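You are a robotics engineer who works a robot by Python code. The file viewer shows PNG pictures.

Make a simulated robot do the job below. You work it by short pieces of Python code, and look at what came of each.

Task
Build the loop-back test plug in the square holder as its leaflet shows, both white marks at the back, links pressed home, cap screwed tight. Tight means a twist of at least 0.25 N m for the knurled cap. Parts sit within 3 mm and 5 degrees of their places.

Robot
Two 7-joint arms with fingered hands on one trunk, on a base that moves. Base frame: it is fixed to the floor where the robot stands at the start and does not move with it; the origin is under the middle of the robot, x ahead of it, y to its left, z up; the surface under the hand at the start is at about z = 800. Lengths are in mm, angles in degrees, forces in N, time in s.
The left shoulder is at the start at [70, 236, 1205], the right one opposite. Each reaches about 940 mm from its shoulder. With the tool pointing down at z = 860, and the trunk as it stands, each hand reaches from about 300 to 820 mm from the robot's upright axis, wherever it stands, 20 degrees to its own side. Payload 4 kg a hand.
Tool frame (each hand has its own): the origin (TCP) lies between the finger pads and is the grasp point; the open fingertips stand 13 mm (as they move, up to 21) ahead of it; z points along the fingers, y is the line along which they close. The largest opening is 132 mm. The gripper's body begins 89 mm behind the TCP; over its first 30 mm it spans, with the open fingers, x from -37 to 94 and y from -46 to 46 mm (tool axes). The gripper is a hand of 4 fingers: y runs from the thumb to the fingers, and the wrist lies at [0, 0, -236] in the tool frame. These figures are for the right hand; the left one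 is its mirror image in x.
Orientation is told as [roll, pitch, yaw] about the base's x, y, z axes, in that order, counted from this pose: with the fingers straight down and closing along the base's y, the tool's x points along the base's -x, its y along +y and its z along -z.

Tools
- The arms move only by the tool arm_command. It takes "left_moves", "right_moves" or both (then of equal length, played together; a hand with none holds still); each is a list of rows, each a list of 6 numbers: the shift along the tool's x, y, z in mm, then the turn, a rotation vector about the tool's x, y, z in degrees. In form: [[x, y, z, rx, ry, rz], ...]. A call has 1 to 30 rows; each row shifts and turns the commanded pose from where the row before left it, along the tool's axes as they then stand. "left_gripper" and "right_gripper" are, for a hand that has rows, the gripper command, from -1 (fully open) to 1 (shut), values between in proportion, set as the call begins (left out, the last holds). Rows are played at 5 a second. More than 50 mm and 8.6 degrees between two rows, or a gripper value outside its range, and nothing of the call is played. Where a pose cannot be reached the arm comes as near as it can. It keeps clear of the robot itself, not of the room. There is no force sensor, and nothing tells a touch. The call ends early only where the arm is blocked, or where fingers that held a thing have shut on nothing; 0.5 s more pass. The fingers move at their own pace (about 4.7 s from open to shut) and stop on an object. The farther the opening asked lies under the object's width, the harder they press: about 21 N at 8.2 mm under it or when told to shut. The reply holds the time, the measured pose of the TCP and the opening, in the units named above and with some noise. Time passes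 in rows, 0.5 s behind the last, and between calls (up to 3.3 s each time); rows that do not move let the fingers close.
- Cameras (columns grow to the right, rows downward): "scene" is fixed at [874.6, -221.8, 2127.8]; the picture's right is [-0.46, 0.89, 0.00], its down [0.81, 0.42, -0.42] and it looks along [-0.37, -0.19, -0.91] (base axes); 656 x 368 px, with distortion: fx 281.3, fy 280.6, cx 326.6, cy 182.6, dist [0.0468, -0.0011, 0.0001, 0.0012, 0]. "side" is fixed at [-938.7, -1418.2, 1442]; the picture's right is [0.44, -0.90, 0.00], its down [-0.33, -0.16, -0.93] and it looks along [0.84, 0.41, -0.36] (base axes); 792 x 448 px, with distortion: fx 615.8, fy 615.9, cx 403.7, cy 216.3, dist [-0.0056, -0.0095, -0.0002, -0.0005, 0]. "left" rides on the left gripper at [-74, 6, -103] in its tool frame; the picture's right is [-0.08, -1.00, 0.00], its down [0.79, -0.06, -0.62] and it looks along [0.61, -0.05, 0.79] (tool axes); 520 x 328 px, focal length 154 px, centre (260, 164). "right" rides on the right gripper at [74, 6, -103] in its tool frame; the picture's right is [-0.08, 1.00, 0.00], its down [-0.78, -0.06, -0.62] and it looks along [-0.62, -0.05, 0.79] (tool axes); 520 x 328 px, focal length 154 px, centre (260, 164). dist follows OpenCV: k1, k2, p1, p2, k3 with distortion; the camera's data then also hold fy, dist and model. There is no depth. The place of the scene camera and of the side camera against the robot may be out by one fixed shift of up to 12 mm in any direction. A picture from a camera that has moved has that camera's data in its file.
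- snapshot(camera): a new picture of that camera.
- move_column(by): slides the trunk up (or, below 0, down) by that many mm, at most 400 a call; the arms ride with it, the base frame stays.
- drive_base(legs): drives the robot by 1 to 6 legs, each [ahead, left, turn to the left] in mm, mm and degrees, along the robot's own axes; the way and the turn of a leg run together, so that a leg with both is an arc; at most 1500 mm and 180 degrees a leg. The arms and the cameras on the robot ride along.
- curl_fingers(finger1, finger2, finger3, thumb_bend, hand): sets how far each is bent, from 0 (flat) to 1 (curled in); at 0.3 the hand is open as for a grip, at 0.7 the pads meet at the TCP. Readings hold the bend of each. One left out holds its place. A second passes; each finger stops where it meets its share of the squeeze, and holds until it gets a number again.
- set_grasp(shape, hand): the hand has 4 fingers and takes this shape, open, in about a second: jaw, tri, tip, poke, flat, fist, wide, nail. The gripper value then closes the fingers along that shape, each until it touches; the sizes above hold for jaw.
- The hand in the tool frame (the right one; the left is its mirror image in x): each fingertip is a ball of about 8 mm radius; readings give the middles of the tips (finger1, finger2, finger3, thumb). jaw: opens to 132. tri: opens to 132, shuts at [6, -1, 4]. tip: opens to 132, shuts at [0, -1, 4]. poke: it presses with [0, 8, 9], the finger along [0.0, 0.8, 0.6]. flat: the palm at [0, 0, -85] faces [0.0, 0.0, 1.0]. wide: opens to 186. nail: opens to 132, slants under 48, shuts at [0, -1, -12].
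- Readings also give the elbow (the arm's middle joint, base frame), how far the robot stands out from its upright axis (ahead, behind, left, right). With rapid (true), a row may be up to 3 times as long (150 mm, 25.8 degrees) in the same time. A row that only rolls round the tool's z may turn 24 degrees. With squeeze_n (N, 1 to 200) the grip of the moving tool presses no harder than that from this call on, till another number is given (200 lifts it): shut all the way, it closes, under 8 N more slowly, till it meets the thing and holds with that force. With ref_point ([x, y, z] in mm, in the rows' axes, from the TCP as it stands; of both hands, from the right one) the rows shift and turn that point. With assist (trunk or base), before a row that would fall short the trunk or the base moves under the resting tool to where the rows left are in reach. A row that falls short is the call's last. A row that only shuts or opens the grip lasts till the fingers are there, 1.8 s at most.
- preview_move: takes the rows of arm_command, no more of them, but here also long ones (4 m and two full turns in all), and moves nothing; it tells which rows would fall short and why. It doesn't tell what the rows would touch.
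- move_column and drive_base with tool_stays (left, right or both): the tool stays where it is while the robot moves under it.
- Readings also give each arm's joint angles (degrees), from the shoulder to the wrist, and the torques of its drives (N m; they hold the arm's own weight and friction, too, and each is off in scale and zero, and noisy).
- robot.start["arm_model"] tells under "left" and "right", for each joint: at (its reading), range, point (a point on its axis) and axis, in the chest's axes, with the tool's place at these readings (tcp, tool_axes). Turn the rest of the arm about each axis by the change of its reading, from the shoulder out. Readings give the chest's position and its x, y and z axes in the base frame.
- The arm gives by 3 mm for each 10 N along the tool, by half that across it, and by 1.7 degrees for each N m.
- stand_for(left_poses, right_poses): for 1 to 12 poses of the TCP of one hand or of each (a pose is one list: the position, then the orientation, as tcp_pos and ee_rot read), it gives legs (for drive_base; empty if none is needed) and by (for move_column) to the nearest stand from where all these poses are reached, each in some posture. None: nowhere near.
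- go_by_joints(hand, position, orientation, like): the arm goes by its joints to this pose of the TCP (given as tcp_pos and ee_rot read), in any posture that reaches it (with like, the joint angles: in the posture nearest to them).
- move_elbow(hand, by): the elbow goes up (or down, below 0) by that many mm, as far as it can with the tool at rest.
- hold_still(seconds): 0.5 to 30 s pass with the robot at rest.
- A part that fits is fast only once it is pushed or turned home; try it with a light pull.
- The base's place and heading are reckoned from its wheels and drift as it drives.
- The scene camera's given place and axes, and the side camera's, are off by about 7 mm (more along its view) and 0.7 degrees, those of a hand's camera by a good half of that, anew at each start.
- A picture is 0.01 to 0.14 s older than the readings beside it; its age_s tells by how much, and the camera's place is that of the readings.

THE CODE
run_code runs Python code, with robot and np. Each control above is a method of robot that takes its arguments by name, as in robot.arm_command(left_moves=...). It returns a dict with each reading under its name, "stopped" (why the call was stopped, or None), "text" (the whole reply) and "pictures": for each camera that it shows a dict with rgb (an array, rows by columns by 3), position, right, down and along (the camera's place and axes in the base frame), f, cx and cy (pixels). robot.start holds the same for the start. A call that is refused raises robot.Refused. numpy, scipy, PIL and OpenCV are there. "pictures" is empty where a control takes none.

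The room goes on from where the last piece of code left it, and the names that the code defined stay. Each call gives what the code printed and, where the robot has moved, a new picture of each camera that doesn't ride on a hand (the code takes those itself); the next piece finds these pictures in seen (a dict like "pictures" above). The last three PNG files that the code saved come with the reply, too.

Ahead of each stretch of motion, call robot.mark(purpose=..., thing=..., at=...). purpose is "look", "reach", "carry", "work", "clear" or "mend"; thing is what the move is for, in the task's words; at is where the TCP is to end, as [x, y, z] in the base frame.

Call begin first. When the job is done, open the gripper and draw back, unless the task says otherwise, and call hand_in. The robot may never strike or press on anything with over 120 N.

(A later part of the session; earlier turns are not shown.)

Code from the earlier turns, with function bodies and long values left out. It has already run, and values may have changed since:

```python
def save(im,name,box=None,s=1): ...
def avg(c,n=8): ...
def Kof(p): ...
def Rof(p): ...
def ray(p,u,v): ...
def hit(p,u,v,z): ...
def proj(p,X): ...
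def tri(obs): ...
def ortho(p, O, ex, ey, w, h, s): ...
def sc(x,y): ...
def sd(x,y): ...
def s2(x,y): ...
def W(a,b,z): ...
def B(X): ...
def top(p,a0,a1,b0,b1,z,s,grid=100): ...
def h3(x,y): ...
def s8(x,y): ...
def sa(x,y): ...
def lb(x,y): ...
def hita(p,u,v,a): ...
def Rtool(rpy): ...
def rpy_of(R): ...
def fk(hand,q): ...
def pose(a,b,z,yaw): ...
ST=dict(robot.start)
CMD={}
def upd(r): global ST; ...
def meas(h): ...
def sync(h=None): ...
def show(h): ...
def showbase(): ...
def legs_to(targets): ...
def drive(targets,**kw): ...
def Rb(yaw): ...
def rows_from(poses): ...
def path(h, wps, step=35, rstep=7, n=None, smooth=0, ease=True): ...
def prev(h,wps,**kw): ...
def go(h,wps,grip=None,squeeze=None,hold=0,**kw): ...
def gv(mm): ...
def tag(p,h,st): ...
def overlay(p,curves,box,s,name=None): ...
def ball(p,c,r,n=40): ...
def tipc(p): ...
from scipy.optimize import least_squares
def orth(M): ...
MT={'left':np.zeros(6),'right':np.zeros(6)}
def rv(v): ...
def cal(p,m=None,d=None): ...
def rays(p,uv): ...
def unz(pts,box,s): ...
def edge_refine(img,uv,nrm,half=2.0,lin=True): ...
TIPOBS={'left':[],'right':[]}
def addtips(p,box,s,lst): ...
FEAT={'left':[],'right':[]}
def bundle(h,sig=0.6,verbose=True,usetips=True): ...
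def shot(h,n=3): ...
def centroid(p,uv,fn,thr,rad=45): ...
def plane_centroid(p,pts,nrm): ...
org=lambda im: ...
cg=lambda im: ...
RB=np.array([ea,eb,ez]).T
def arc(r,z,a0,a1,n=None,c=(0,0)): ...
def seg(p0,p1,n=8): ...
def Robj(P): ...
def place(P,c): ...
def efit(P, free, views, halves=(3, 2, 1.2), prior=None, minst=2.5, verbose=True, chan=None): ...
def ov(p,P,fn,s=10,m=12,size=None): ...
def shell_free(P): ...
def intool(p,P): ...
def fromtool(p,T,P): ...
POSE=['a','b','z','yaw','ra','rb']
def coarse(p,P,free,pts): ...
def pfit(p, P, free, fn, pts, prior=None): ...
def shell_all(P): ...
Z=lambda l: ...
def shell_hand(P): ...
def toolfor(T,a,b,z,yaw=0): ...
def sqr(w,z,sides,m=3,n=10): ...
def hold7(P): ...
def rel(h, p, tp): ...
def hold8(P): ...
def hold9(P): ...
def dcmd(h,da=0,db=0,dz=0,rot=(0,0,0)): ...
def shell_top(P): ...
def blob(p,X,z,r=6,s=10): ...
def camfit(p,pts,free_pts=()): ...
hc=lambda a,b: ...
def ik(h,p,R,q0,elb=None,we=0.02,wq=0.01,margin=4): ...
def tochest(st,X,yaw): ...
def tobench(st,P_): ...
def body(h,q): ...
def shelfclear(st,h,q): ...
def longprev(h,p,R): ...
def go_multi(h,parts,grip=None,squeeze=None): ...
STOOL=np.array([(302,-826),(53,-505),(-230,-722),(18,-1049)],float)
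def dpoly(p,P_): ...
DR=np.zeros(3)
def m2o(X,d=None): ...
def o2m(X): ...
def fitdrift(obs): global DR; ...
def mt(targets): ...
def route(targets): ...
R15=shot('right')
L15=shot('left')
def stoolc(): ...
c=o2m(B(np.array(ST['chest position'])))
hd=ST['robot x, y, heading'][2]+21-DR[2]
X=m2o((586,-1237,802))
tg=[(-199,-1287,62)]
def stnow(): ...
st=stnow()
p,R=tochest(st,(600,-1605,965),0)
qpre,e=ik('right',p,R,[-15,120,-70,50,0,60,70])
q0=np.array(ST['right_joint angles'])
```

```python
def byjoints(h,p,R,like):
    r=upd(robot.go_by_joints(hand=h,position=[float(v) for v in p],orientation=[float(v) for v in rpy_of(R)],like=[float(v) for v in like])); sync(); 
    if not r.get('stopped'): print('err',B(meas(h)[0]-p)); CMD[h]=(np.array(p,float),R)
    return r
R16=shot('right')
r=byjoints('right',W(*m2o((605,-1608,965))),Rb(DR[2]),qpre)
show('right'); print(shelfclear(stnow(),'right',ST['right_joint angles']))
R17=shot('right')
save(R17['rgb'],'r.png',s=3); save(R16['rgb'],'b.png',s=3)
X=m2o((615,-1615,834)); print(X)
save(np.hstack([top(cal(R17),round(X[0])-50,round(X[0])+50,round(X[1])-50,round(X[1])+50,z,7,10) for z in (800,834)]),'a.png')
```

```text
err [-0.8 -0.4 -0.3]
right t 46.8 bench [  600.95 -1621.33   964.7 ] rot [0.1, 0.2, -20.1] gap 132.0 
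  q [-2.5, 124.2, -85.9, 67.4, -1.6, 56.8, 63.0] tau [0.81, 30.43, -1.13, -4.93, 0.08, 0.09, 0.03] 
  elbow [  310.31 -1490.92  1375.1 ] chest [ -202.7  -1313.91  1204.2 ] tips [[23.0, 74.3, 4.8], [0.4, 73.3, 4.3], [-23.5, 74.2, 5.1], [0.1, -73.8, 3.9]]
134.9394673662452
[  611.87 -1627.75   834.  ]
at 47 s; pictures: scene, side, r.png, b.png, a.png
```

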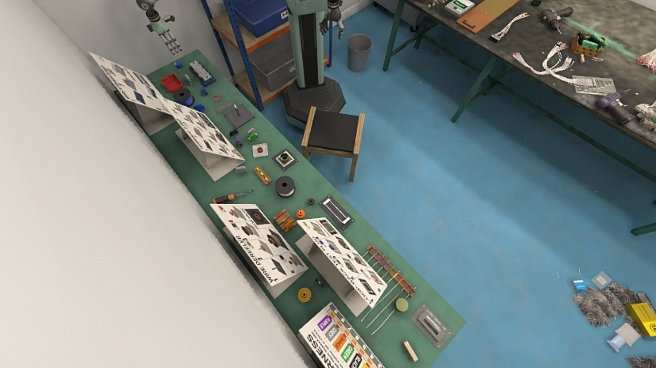

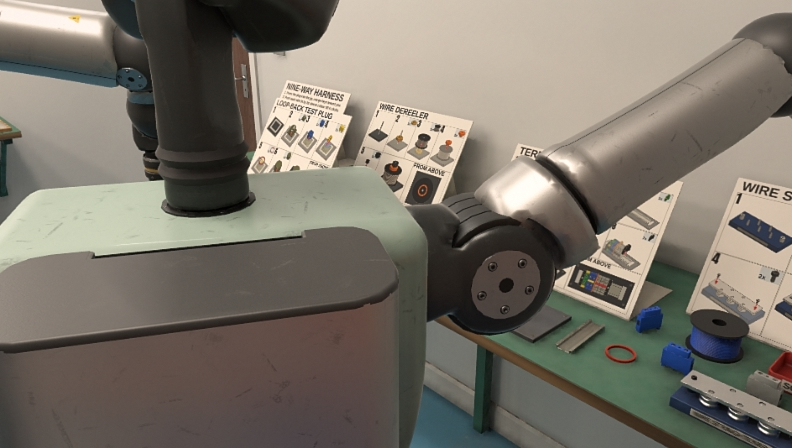

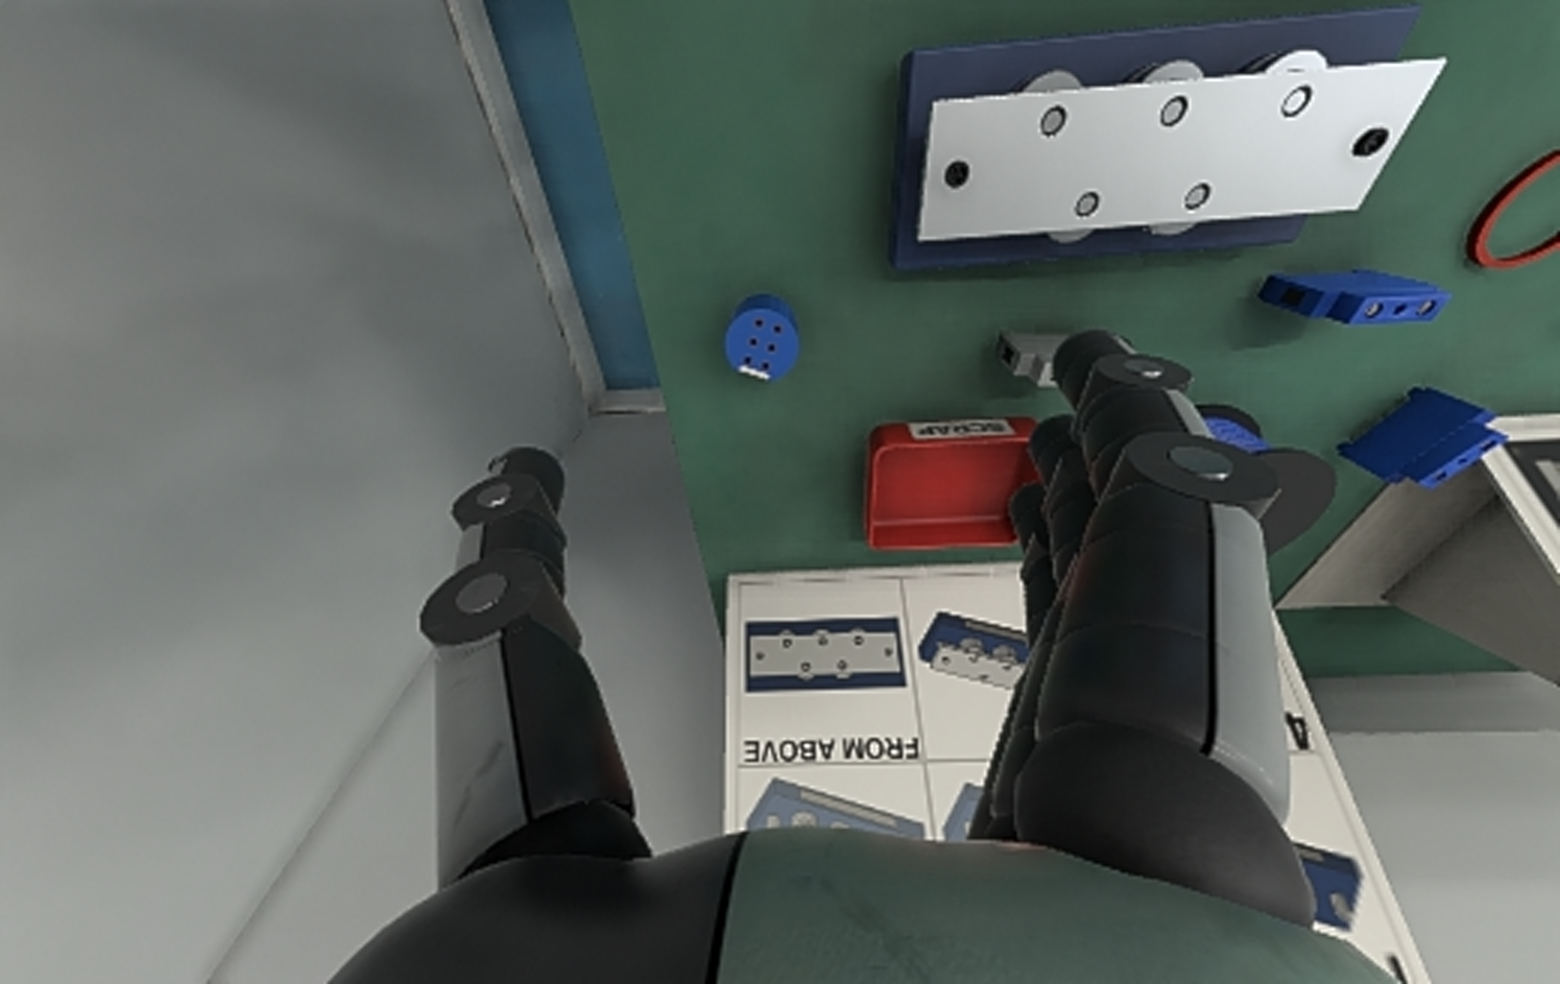

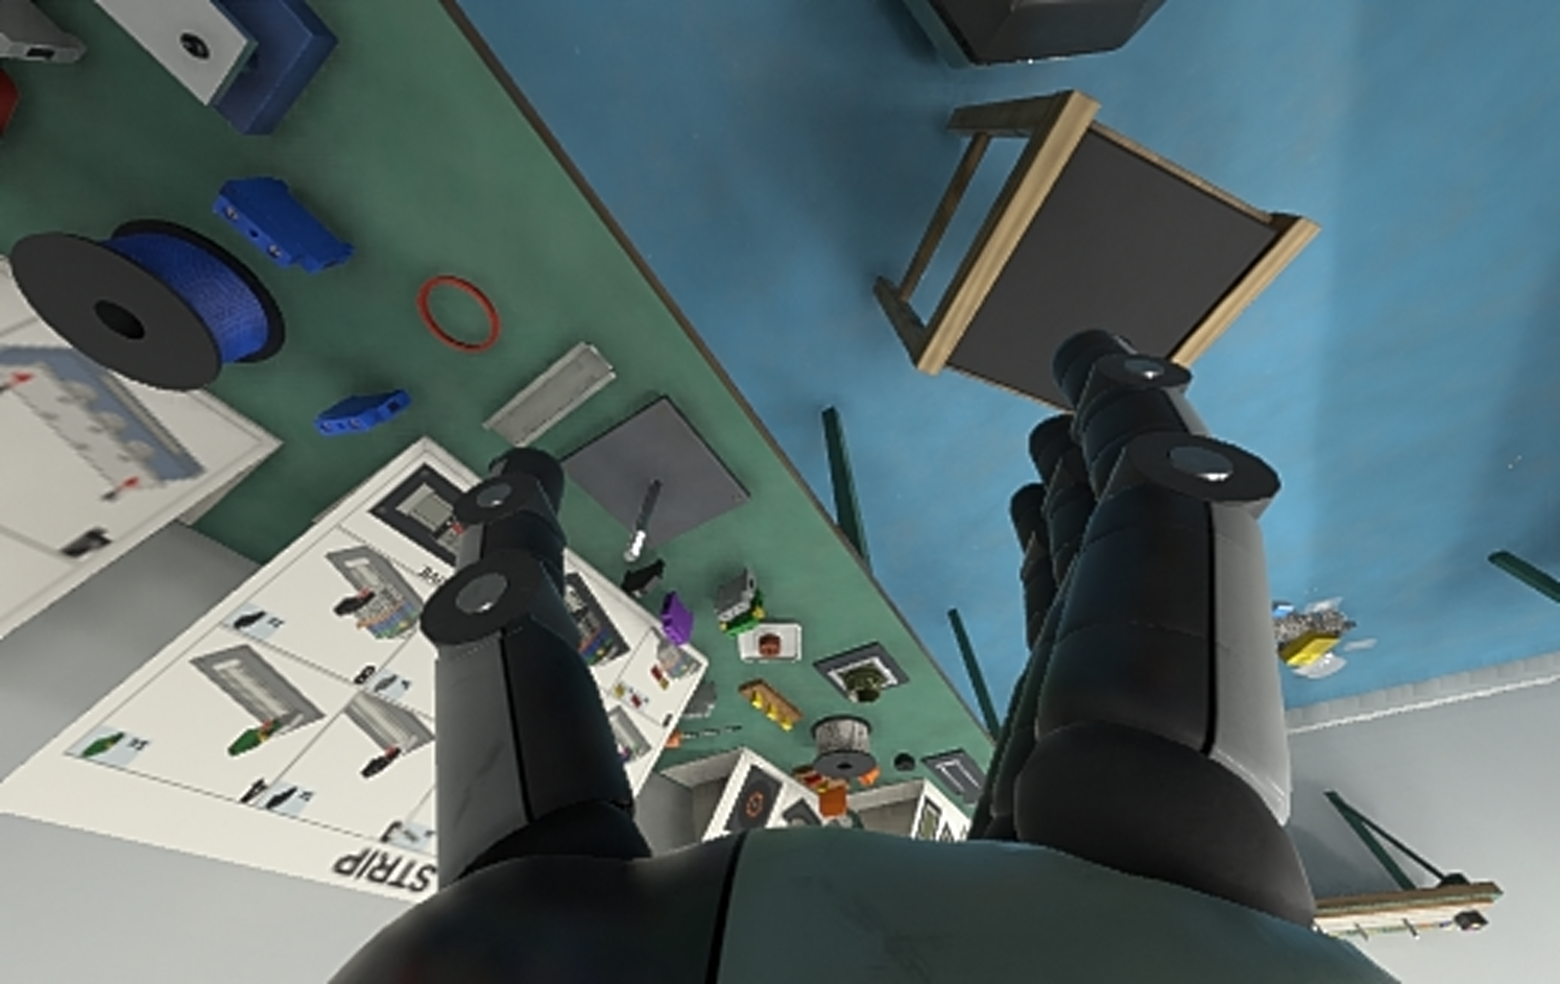

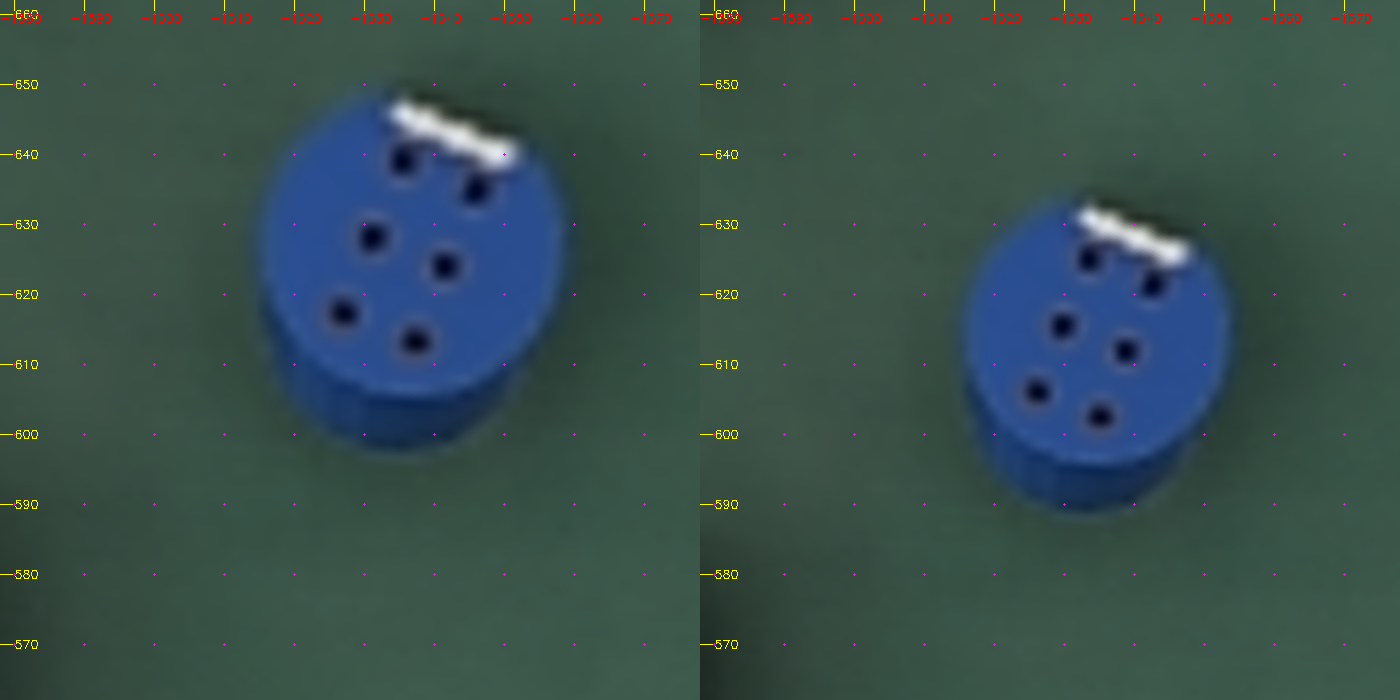

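```python
r=go('right',[(W(615,-1634,868),Rb(-21))],grip=gv(58),n=10)
show('right'); print(shelfclear(stnow(),'right',ST['right_joint angles']))
R18=shot('right')
save(R18['rgb'],'r.png',s=3)
save(np.hstack([top(cal(R18),580,650,-1670,-1600,z,10,10) for z in (800,828)]),'a.png')
q=cal(R18); overlay(q,tipc(q),(170,90,360,195),8,'b.png');
```

```text
err [-0.07 -0.6  -0.3 ] [-0.15  0.13 -0.  ]
right t 49.2 bench [  614.93 -1634.6    867.7 ] rot [-0.2, 0.0, -42.0] gap 55.8 
  q [1.4, 110.7, -84.4, 58.0, -11.2, 52.1, 77.0] tau [0.78, 32.54, -0.71, -4.74, 0.16, 0.12, 0.01] 
  elbow [  331.93 -1514.33  1298.1 ] chest [ -202.35 -1313.99  1204.2 ] tips [[22.9, 36.2, 5.6], [-0.6, 36.0, 5.0], [-22.3, 35.2, 4.9], [0.1, -36.2, 3.3]]
130.00502860187743
at 49 s; pictures: scene, side, r.png, a.png, b.png
```

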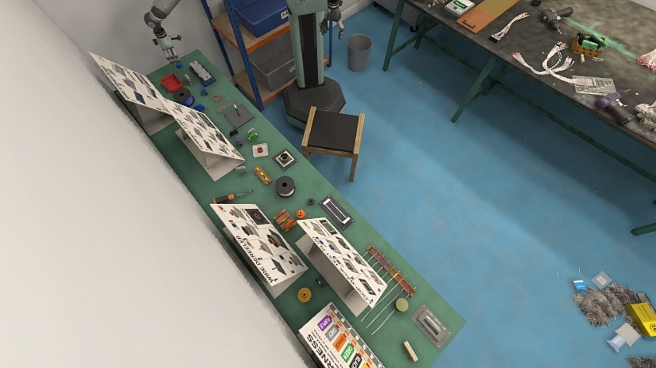

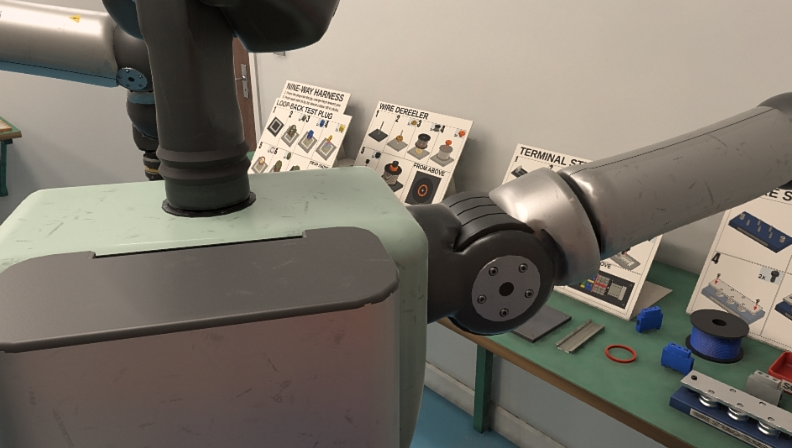

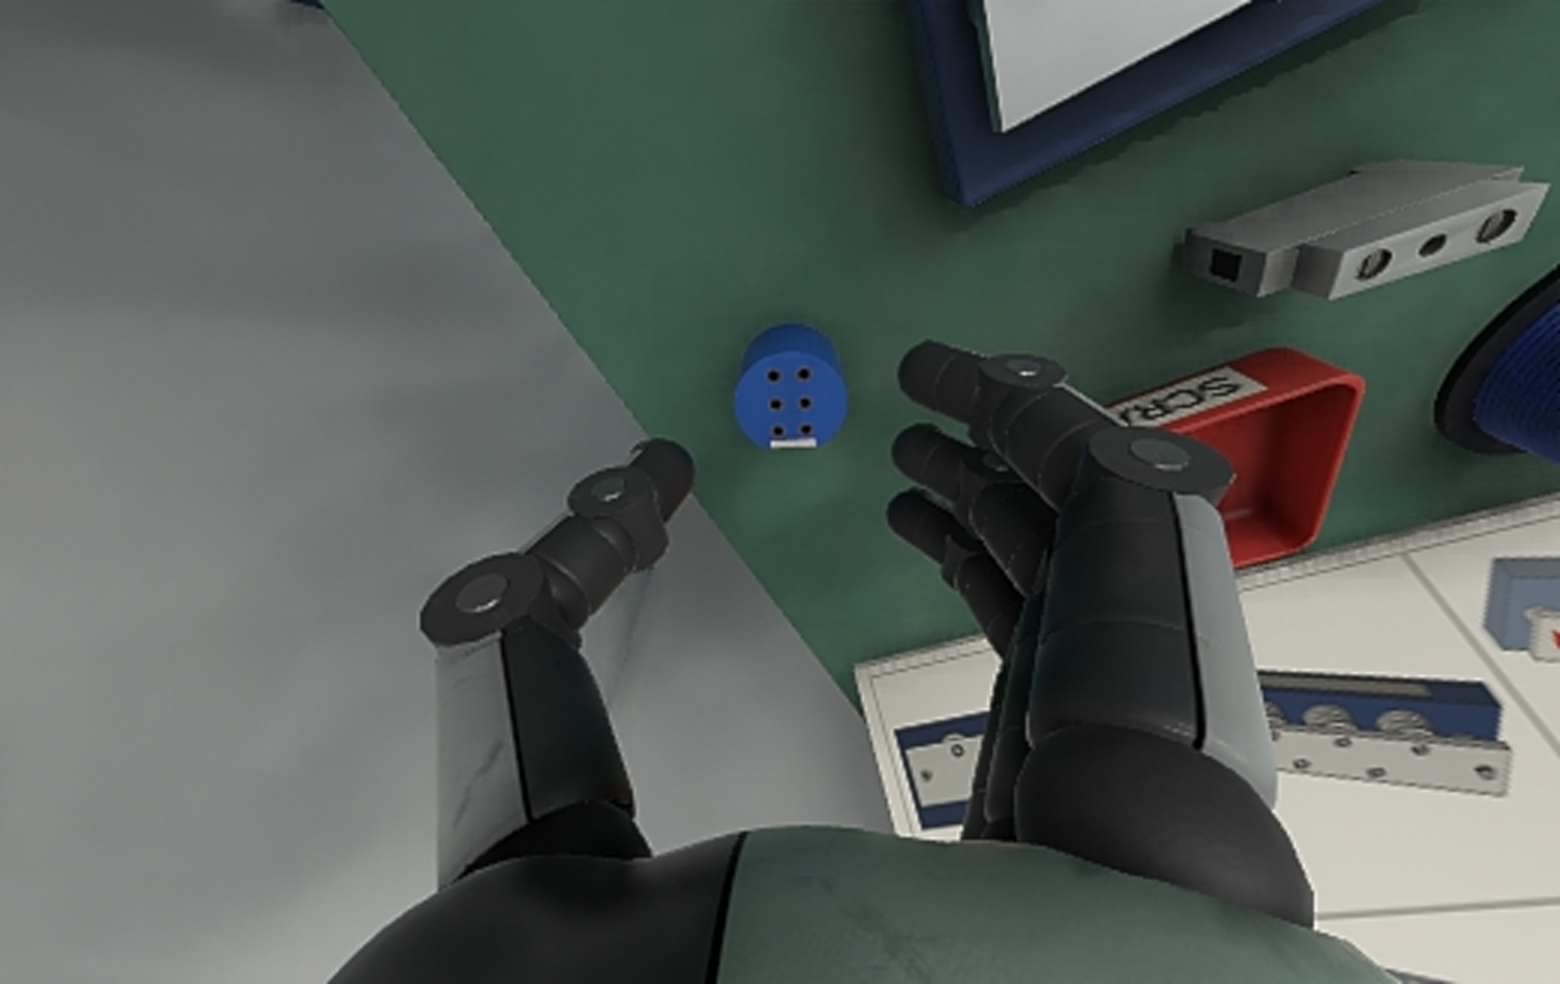

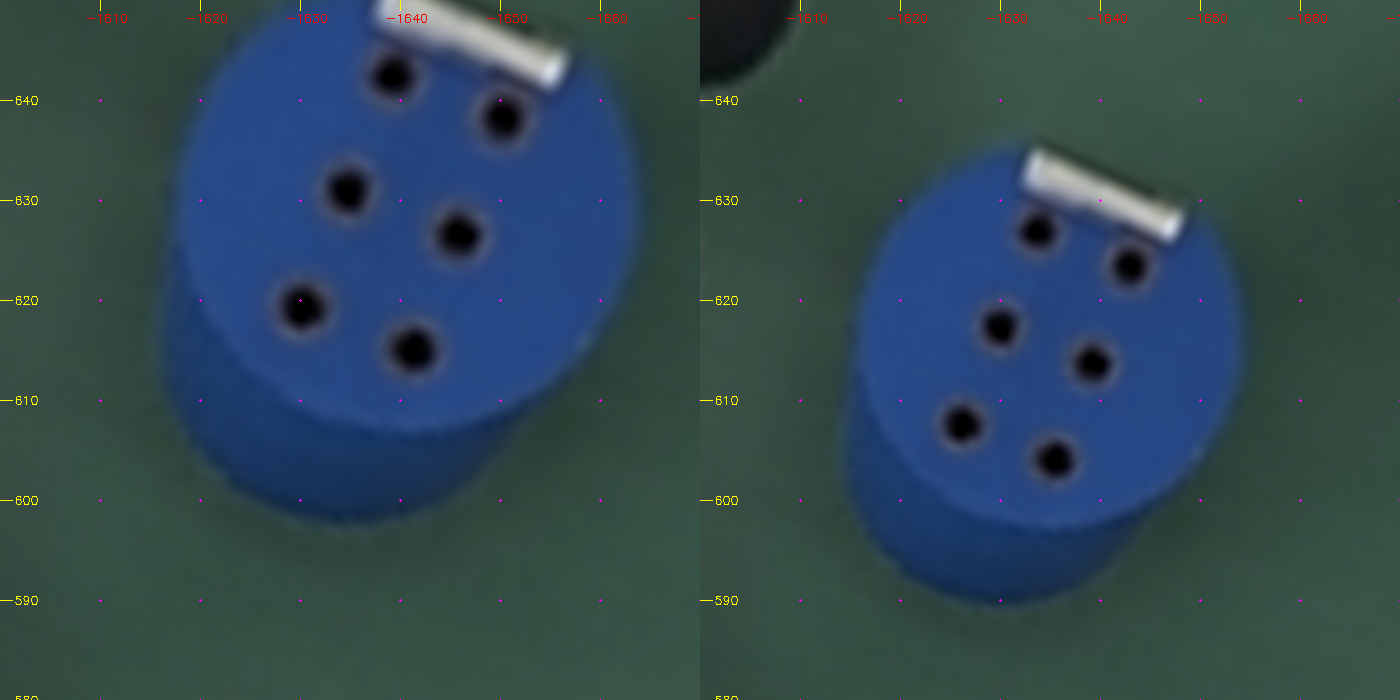

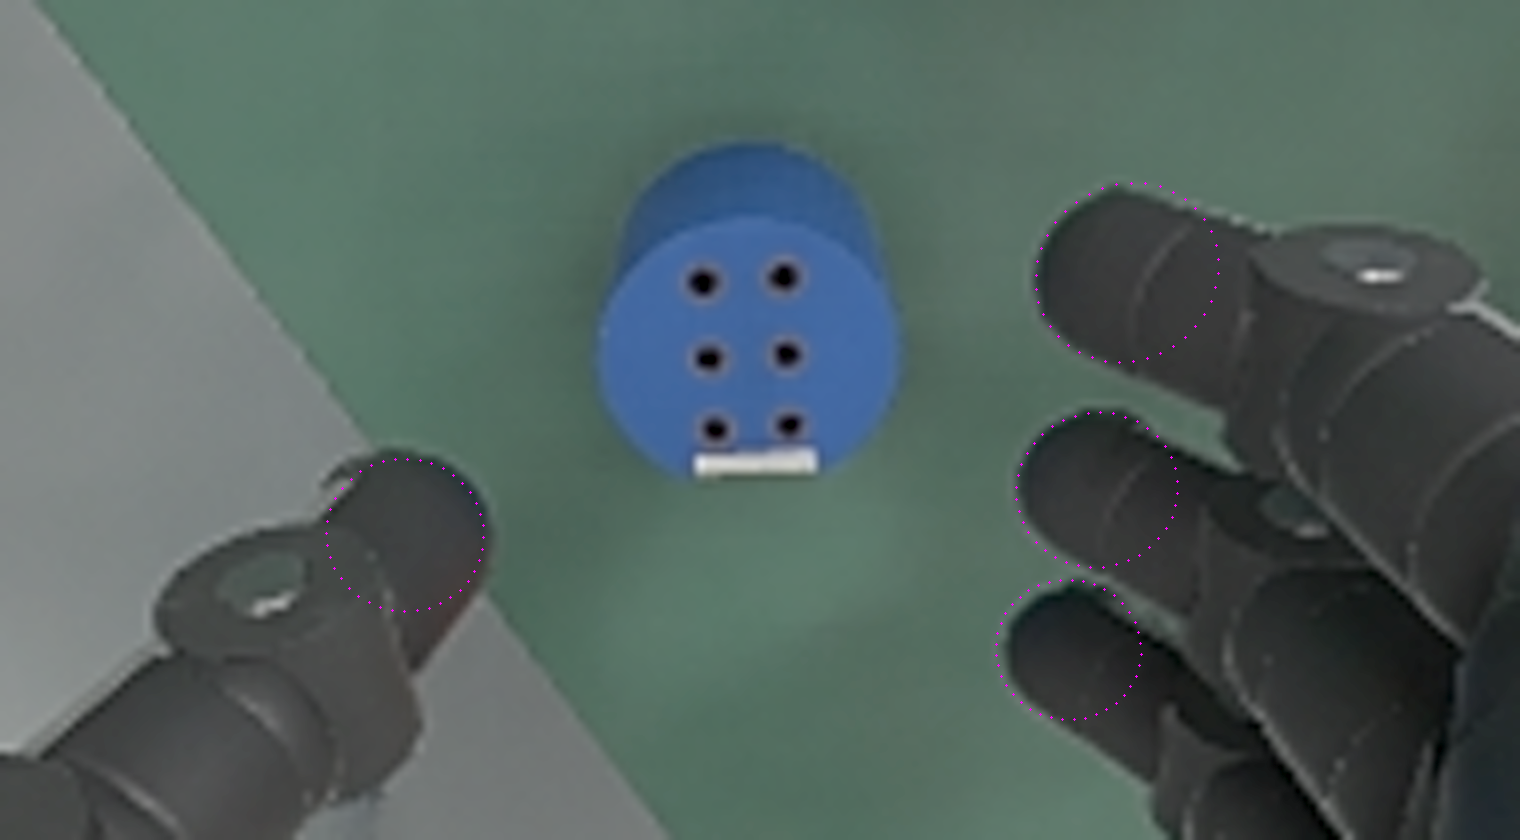

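```python
import inspect
def bundle(h,sig=0.35,verbose=True,usetips=True):
    views={}
    for f in FEAT[h]:
        for o in f: views[id(o[0])]=o[0]
    ids=list(views); ix={k:i for i,k in enumerate(ids)}; nt=len(TIPOBS[h]); nv=len(ids)
    def res(x,full=False):
        m=x[:6]; dv=x[8:8+6*nv].reshape(-1,6); dt=x[8+6*nv:].reshape(-1,3)
        r=[m[:3]/5,m[3:]/0.45,[(x[6]-8)/0.3,(x[7]-8.7)/0.7],(dv[:,:3]/0.45).ravel(),(dv[:,3:]/0.08).ravel(),(dt/0.4).ravel()]
        rt=[];rf=[];rw=[]
        for k,(p,i,uv) in enumerate(TIPOBS[h]):
            if not usetips or len(uv)==0: continue
            q=cal(p,m); tp=p['tips'][i]+dt[k]; tp[0]=[23,0,-23,0][i]*(1 if h=='right' else -1)+0.3*dt[k][0]; c=p['tcp']+p['Rt']@tp
            rt.append(np.linalg.norm(np.cross(c-q['position'],rays(q,uv)),axis=1)-x[7 if i==3 else 6])
        cs={k:cal(views[k],m,dv[ix[k]]) for k in ids}; Xs=[]
        for f in FEAT[h]:
            Cs=np.array([cs[id(o[0])]['position'] for o in f]); Ws=np.array([rays(cs[id(o[0])],o[1])[0] for o in f]); Ms=np.eye(3)-Ws[:,:,None]*Ws[:,None,:]
            X=np.linalg.solve(Ms.sum(0),np.einsum('nij,nj->i',Ms,Cs)); Ms=Ms/((X-Cs)**2).sum(1)[:,None,None]
            X=np.linalg.solve(Ms.sum(0),np.einsum('nij,nj->i',Ms,Cs)); Xs.append(X)
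            for o in f: rf.append(proj(cs[id(o[0])],X)[0]-o[1]); rw.append(o[2] if len(o)>2 else sig)
        if full: return rt,rf,Xs,dv
        return np.concatenate(r+[t/0.25 for t in rt]+[t/w for t,w in zip(rf,rw)])
    s=least_squares(res,np.r_[MT[h],8,8.7,np.zeros(6*nv+3*nt)],loss='soft_l1',f_scale=2,max_nfev=15)
    C=np.linalg.pinv(s.jac.T@s.jac); rt,rf,Xs,dv=res(s.x,True)
    if verbose:
        print(h,'mount',s.x[:8],'sd',np.sqrt(np.diag(C))[:8]); 
        print(' tip rms',np.sqrt(np.mean(np.concatenate(rt)**2)) if rt else None,'feat rms',np.sqrt(np.mean(np.array(rf)**2)) if rf else None)
    return s.x[:6],Xs,dict(zip(ids,dv))
def holes_obj(P): return np.array([[P['hx']+i*P['pr'],j*P['pc']/2,P['H']] for i in (-1,0,1) for j in (1,-1)])
def find_holes(q,P,idx=range(6),r=4.2,s=8):
    out=[]; Ro=RB@Robj(P)
    for k in idx:
        X=place(P,holes_obj(P)[k:k+1])[0]
        for it in range(4):
            im=ortho(q,X-Ro[:,0]*r-Ro[:,1]*r,Ro[:,0],Ro[:,1],2*r+1/s,2*r+1/s,s)[...,2].astype(float)
            yy,xx=np.mgrid[:im.shape[0],:im.shape[1]]/s-r; rr=np.hypot(xx,yy)
            bg=np.median(im[(rr>3.2)&(rr<4.1)]); w=np.clip(bg*0.8-im,0,None)*(rr<3.3)
            X=X+Ro[:,0]*(w*xx).sum()/w.sum()+Ro[:,1]*(w*yy).sum()/w.sum()
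        out.append(proj(q,X)[0])
    return np.array(out)
INS=dict(a=616.2,b=-1635,z=800,H=28,yaw=-21,hx=-0.8,pr=10.4,pc=10,r=19.2)
h17=find_holes(cal(R17),INS); h18=find_holes(cal(R18),INS)
FEAT['right']=[[(R17,a,0.15),(R18,b,0.15)] for a,b in zip(h17,h18)]
H3=lambda x,y: np.array(h3(x,y))
FEAT['right']+=[[(R16,H3(194,46)),(R17,H3(1370,143))],[(R16,H3(209,104)),(R17,H3(1358,209))],[(R17,H3(917,241)),(R18,H3(1004,131))],[(R17,H3(728,575)),(R18,H3(855,666))],[(R17,H3(787,643)),(R18,H3(958,751))],[(R17,H3(760,656)),(R18,H3(926,775))],[(R16,H3(229,212)),(R17,H3(1373,309))],[(R16,H3(274,250)),(R17,H3(1426,307))],[(R16,H3(283,443)),(R17,H3(1487,421),2.0)]][:-1]
addtips(R18,(170,90),8,[[(1125,272),(1110,187),(1065,210),(1038,262),(1045,318),(1085,352)],[(1097,488),(1095,410),(1045,428),(1020,480),(1035,535)],[(1075,655),(1070,587),(1025,605),(1007,650),(1020,700)],[(405,535),(400,450),(455,465),(488,510),(490,565)]])
bundle('right',usetips=False)
MT['right'],Xs,DVR=bundle('right'); print(np.array([B(X) for X in Xs]))
def ins_curves(P): return [arc(P['r'],P['H'],45,315),arc(P['r'],0,125,235)]
INS['H']=np.mean([X[2] for X in Xs[:6]])-800
I18=efit(INS,['a','b','r'],[(cal(R18),lambda P:[arc(P['r'],P['H'],45,315)])],halves=(2,1))
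efit(I18,['z'],[(cal(R18),lambda P:[arc(P['r'],0,125,235)])],halves=(2,1))
```

```text
right mount [-0.33 -2.79  0.01  0.12 -0.07 -0.14  8.    8.7 ] sd [2.51 2.34 5.   0.22 0.39 0.3  0.3  0.7 ]
 tip rms None feat rms 0.09739803248469839
right mount [-2.08 -3.    0.87  0.12  0.03 -0.11  7.84  8.83] sd [0.57 0.67 0.64 0.18 0.29 0.16 0.14 0.25]
 tip rms 0.13562733421527082 feat rms 0.09924921344277576
[[  608.65 -1626.31   825.81]
 [  605.   -1635.6    825.89]
 [  618.37 -1630.07   826.04]
 [  614.58 -1639.36   826.31]
 [  629.09 -1634.27   824.59]
 [  625.06 -1643.5    825.47]
 [  545.26 -1393.43   844.42]
 [  567.62 -1380.64   842.16]
 [  567.87 -1564.66   849.27]
 [  826.18 -1682.02   797.56]
 [  848.04 -1633.42   851.65]
 [  852.58 -1655.14   859.45]
 [  609.17 -1350.08   846.85]
 [  609.45 -1326.43   846.66]]
a=617.61(0.10) b=-1635.36(0.07) r=19.50(0.06) n 38 med px 0.09
z=798.63(0.35) n 15 med px 0.10
at 49 s; pictures: none, as the robot has not moved
```

```python
def Rbt(yaw,roll=0,pitch=0): return Rtool([roll,pitch,yaw-21])
r=go('right',[rel('right',R18,(W(617.2,-1635.2,826.5),Rbt(-21.5,1.5)))],step=14)
R19=shot('right')
def fit_ins(q,P,free,idx=range(6),edges=None,verbose=True,prior=None,halves=(1.5,1)):
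    P=dict(P)
    for half in halves:
        hh=find_holes(q,P,idx); obs=[]
        if edges:
            for c in edges(P):
                uv=proj(q,place(P,c)); t=np.gradient(uv,axis=0); n=np.c_[t[:,1],-t[:,0]]; n/=np.linalg.norm(n,axis=1)[:,None]
                u2,st=edge_refine(q['rgb'],uv,n,half); obs.append((u2,n,st>2.5))
        def res(x):
            Q=dict(P);Q.update(zip(free,x)); r=[(proj(q,place(Q,holes_obj(Q)[list(idx)]))-hh).ravel()/0.1]
            if edges:
                for c,(u2,n,ok) in zip(edges(Q),obs): r.append(((proj(q,place(Q,c))-u2)*n).sum(1)[ok]/0.3)
            if prior: r.append([(Q[k]-v[0])/v[1] for k,v in prior.items()])
            return np.concatenate(r)
        s=least_squares(res,[P.get(k,0) for k in free],loss='cauchy',f_scale=3*half); P.update(zip(free,s.x))
    sd_=np.sqrt(np.diag(np.linalg.pinv(s.jac.T@s.jac)))
    if verbose: print(' '.join(f'{k}={P[k]:.2f}({e:.2f})' for k,e in zip(free,sd_)),'n',len(s.fun),'rms %.2f'%np.sqrt(np.mean(s.fun**2)))
    return P
INS=dict(I18,z=799.5,H=26.5,ra=0,rb=0)
I19=fit_ins(cal(R19),INS,['a','b','yaw','hx','pr','pc','r'],edges=lambda P:[arc(P['r'],P['H'],45,315)])
I18=fit_ins(cal(R18),INS,['a','b','yaw','hx','pr','pc','r'],edges=lambda P:[arc(P['r'],P['H'],45,315)])
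I17=fit_ins(cal(R17),INS,['a','b','yaw','hx','pr','pc','r'],edges=lambda P:[arc(P['r'],P['H'],45,315)])
show('right')
save(overlay(cal(R19),[place(I19,c) for c in ins_curves(I19)],(170,90,360,195),8),'a.png')
```

```text
err [0.12 0.84 0.3 ] [ 0.17 -0.02  0.13]
a=618.65(0.07) b=-1634.67(0.04) yaw=-21.45(0.20) hx=-1.09(0.09) pr=10.68(0.05) pc=10.19(0.07) r=19.74(0.05) n 50 rms 0.51
a=617.45(0.09) b=-1635.26(0.05) yaw=-21.32(0.25) hx=-0.93(0.11) pr=10.61(0.06) pc=9.99(0.09) r=19.45(0.06) n 50 rms 0.49
a=617.66(0.13) b=-1635.00(0.07) yaw=-21.69(0.38) hx=-0.95(0.16) pr=10.68(0.08) pc=10.04(0.13) r=19.58(0.09) n 50 rms 0.36
right t 50.3 bench [  617.39 -1633.76   827.1 ] rot [1.9, 0.1, -42.4] gap 57.8 
  q [6.2, 105.1, -88.5, 53.9, -9.1, 50.9, 77.6] tau [-0.34, 33.37, -0.3, -4.45, 0.15, 0.0, 0.03] 
  elbow [  338.64 -1519.25  1267.1 ] chest [ -202.5  -1314.15  1204.2 ] tips [[24.1, 37.6, 5.4], [-0.7, 36.9, 5.1], [-22.6, 36.9, 4.9], [0.2, -37.9, 4.3]]
at 50 s; pictures: scene, side, a.png
```

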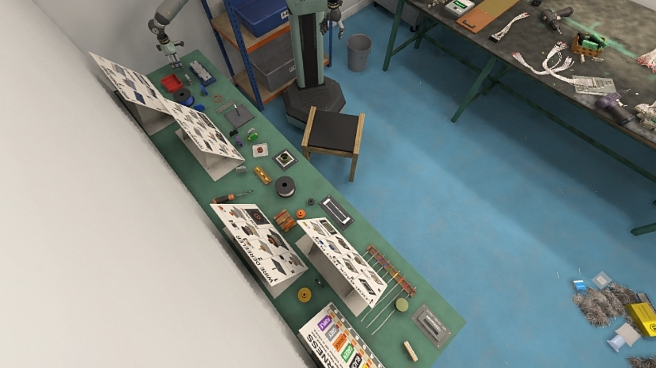

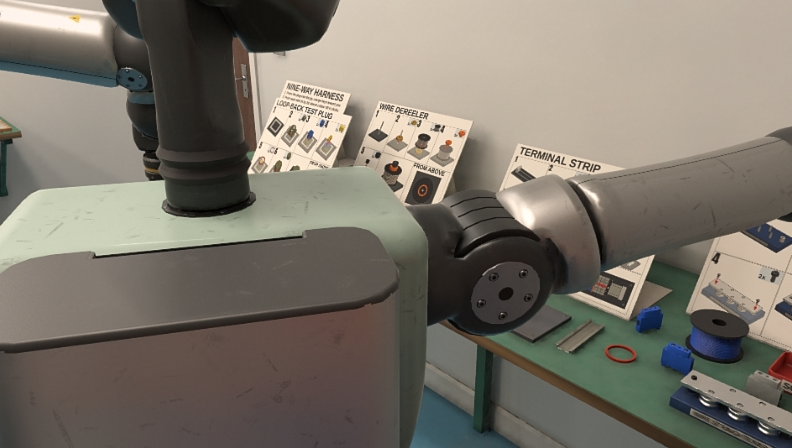

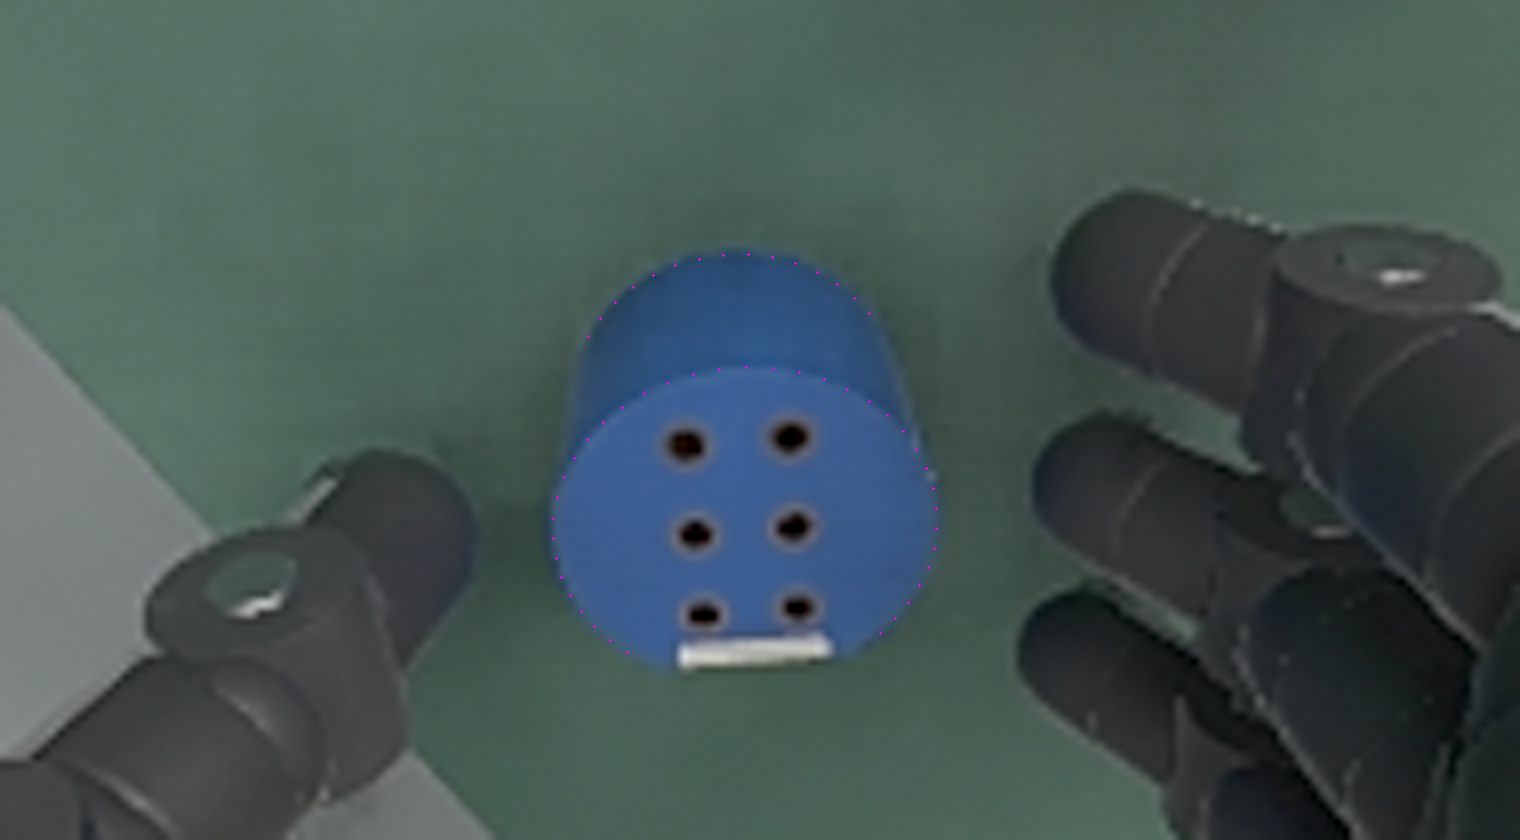

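```python
r=go('right',[dcmd('right',-0.6,0.1,1.0)],grip=1,squeeze=12,n=1,hold=5)
show('right')
R20=shot('right')
k=19.1/19.74; INS=dict(I19,r=19.1,pr=10.68*k,pc=10.15*k,hx=-1.0,H=28.3,z=801,a=616.5,b=-1633.9)
I19=fit_ins(cal(R19),INS,['a','b','z','yaw','H'],edges=ins_curves)
INS=dict(I19)
def ins_hand(P): return [arc(P['r'],P['H'],45,315),arc(P['r'],0,165,240)]
I20=fit_ins(cal(R20),INS,POSE,edges=ins_hand)
save(overlay(cal(R20),[place(I20,c) for c in ins_hand(I20)],(170,90,360,195),8),'a.png')
```

```text
err [-0.67 -0.65  1.1 ] [ 0.1  -0.1   0.13]
right t 51.9 bench [  616.   -1635.15   828.9 ] rot [1.9, 0.0, -42.4] gap 30.0 
  q [6.3, 105.4, -88.6, 54.2, -9.1, 50.8, 77.6] tau [0.16, 32.1, -0.19, -4.57, 0.24, 0.07, 0.06] 
  elbow [  337.33 -1521.14  1265.9 ] chest [ -202.5  -1314.15  1204.2 ] tips [[23.6, 18.3, 5.1], [0.4, 27.3, 4.7], [-22.8, 17.9, 6.0], [0.1, -28.5, 3.9]]
a=616.41(0.13) b=-1633.79(0.06) z=802.72(0.41) yaw=-21.43(0.20) H=26.59(0.27) n 65 rms 0.61
a=615.82(0.15) b=-1634.31(0.18) z=803.07(0.19) yaw=-21.41(0.21) ra=0.28(0.35) rb=-0.03(0.20) n 60 rms 0.42
at 52 s; pictures: scene, side, a.png
```

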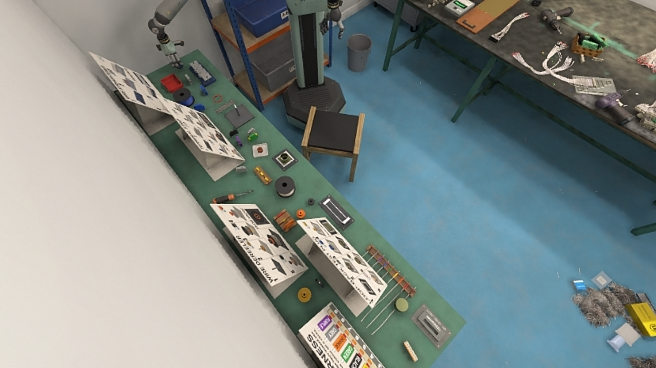

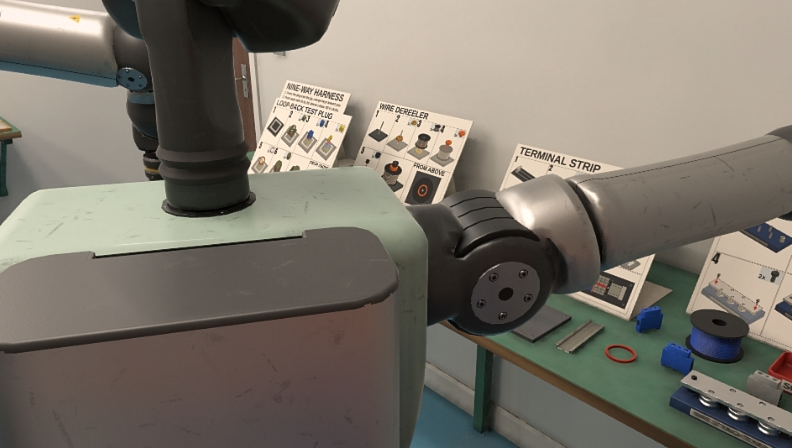

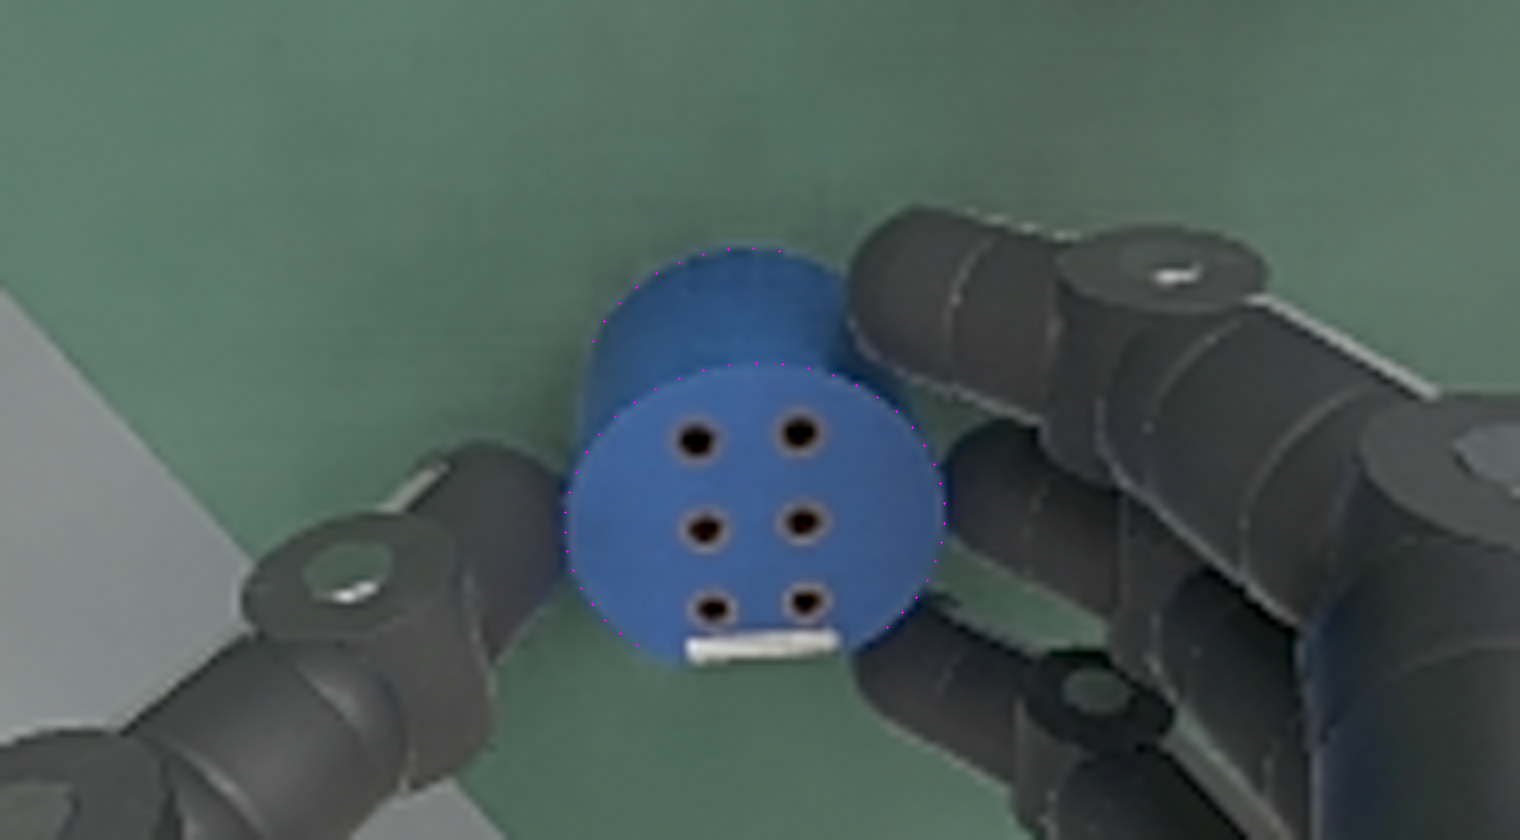

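```python
k=19.45/19.1; INS=dict(INS,r=19.45,pr=INS['pr']*k,pc=INS['pc']*k,H=27.0)
I20=fit_ins(cal(R20),dict(INS,a=617.2,b=-1634.8,z=800.6),POSE,edges=ins_hand); TI=intool(R20,I20); print(TI[0])
robot.mark(purpose='carry',thing='blue insert',at=[float(v) for v in W(*m2o((547,-630,845)))])
r=go('right',[dcmd('right',0,0,30),dcmd('right',-15,15,130,(0,0,12))],step=26,smooth=20)
show('right')
R21=shot('right')
I21=fit_ins(cal(R21),fromtool(R21,TI,INS),POSE,edges=ins_hand); print(intool(R21,I21))
save(overlay(cal(R21),[place(I21,c) for c in ins_hand(I21)],(170,90,360,195),8),'a.png')
```

```text
a=617.01(0.16) b=-1634.73(0.18) z=800.84(0.20) yaw=-21.40(0.21) ra=0.32(0.35) rb=-0.01(0.20) n 59 rms 0.42
[-0.79 -0.15 28.07]
err [-0.69 -0.53 -0.9 ] [-0.14  0.08 -0.17]
right t 53.6 bench [  600.98 -1620.03   956.9 ] rot [1.6, 0.0, -30.7] gap 25.8 
  q [0.5, 123.0, -86.2, 66.9, -3.7, 56.4, 71.6] tau [0.0, 30.59, -0.39, -4.9, 0.06, 0.16, 0.09] 
  elbow [  307.86 -1499.04  1370.7 ] chest [ -203.75 -1314.53  1205.8 ] tips [[23.4, 11.6, 5.2], [0.4, 27.3, 4.7], [-22.9, 10.5, 4.7], [-0.3, -24.5, 3.3]]
a=601.31(0.18) b=-1620.17(0.18) z=928.19(0.22) yaw=-7.71(0.24) ra=-3.64(0.38) rb=1.49(0.23) n 55 rms 1.02
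(array([-0.35, -0.89, 28.69]), array([[-1.  ,  0.03, -0.01],
       [ 0.03,  0.99,  0.09],
       [ 0.02,  0.09, -1.  ]]))
at 54 s; pictures: scene, side, a.png
```

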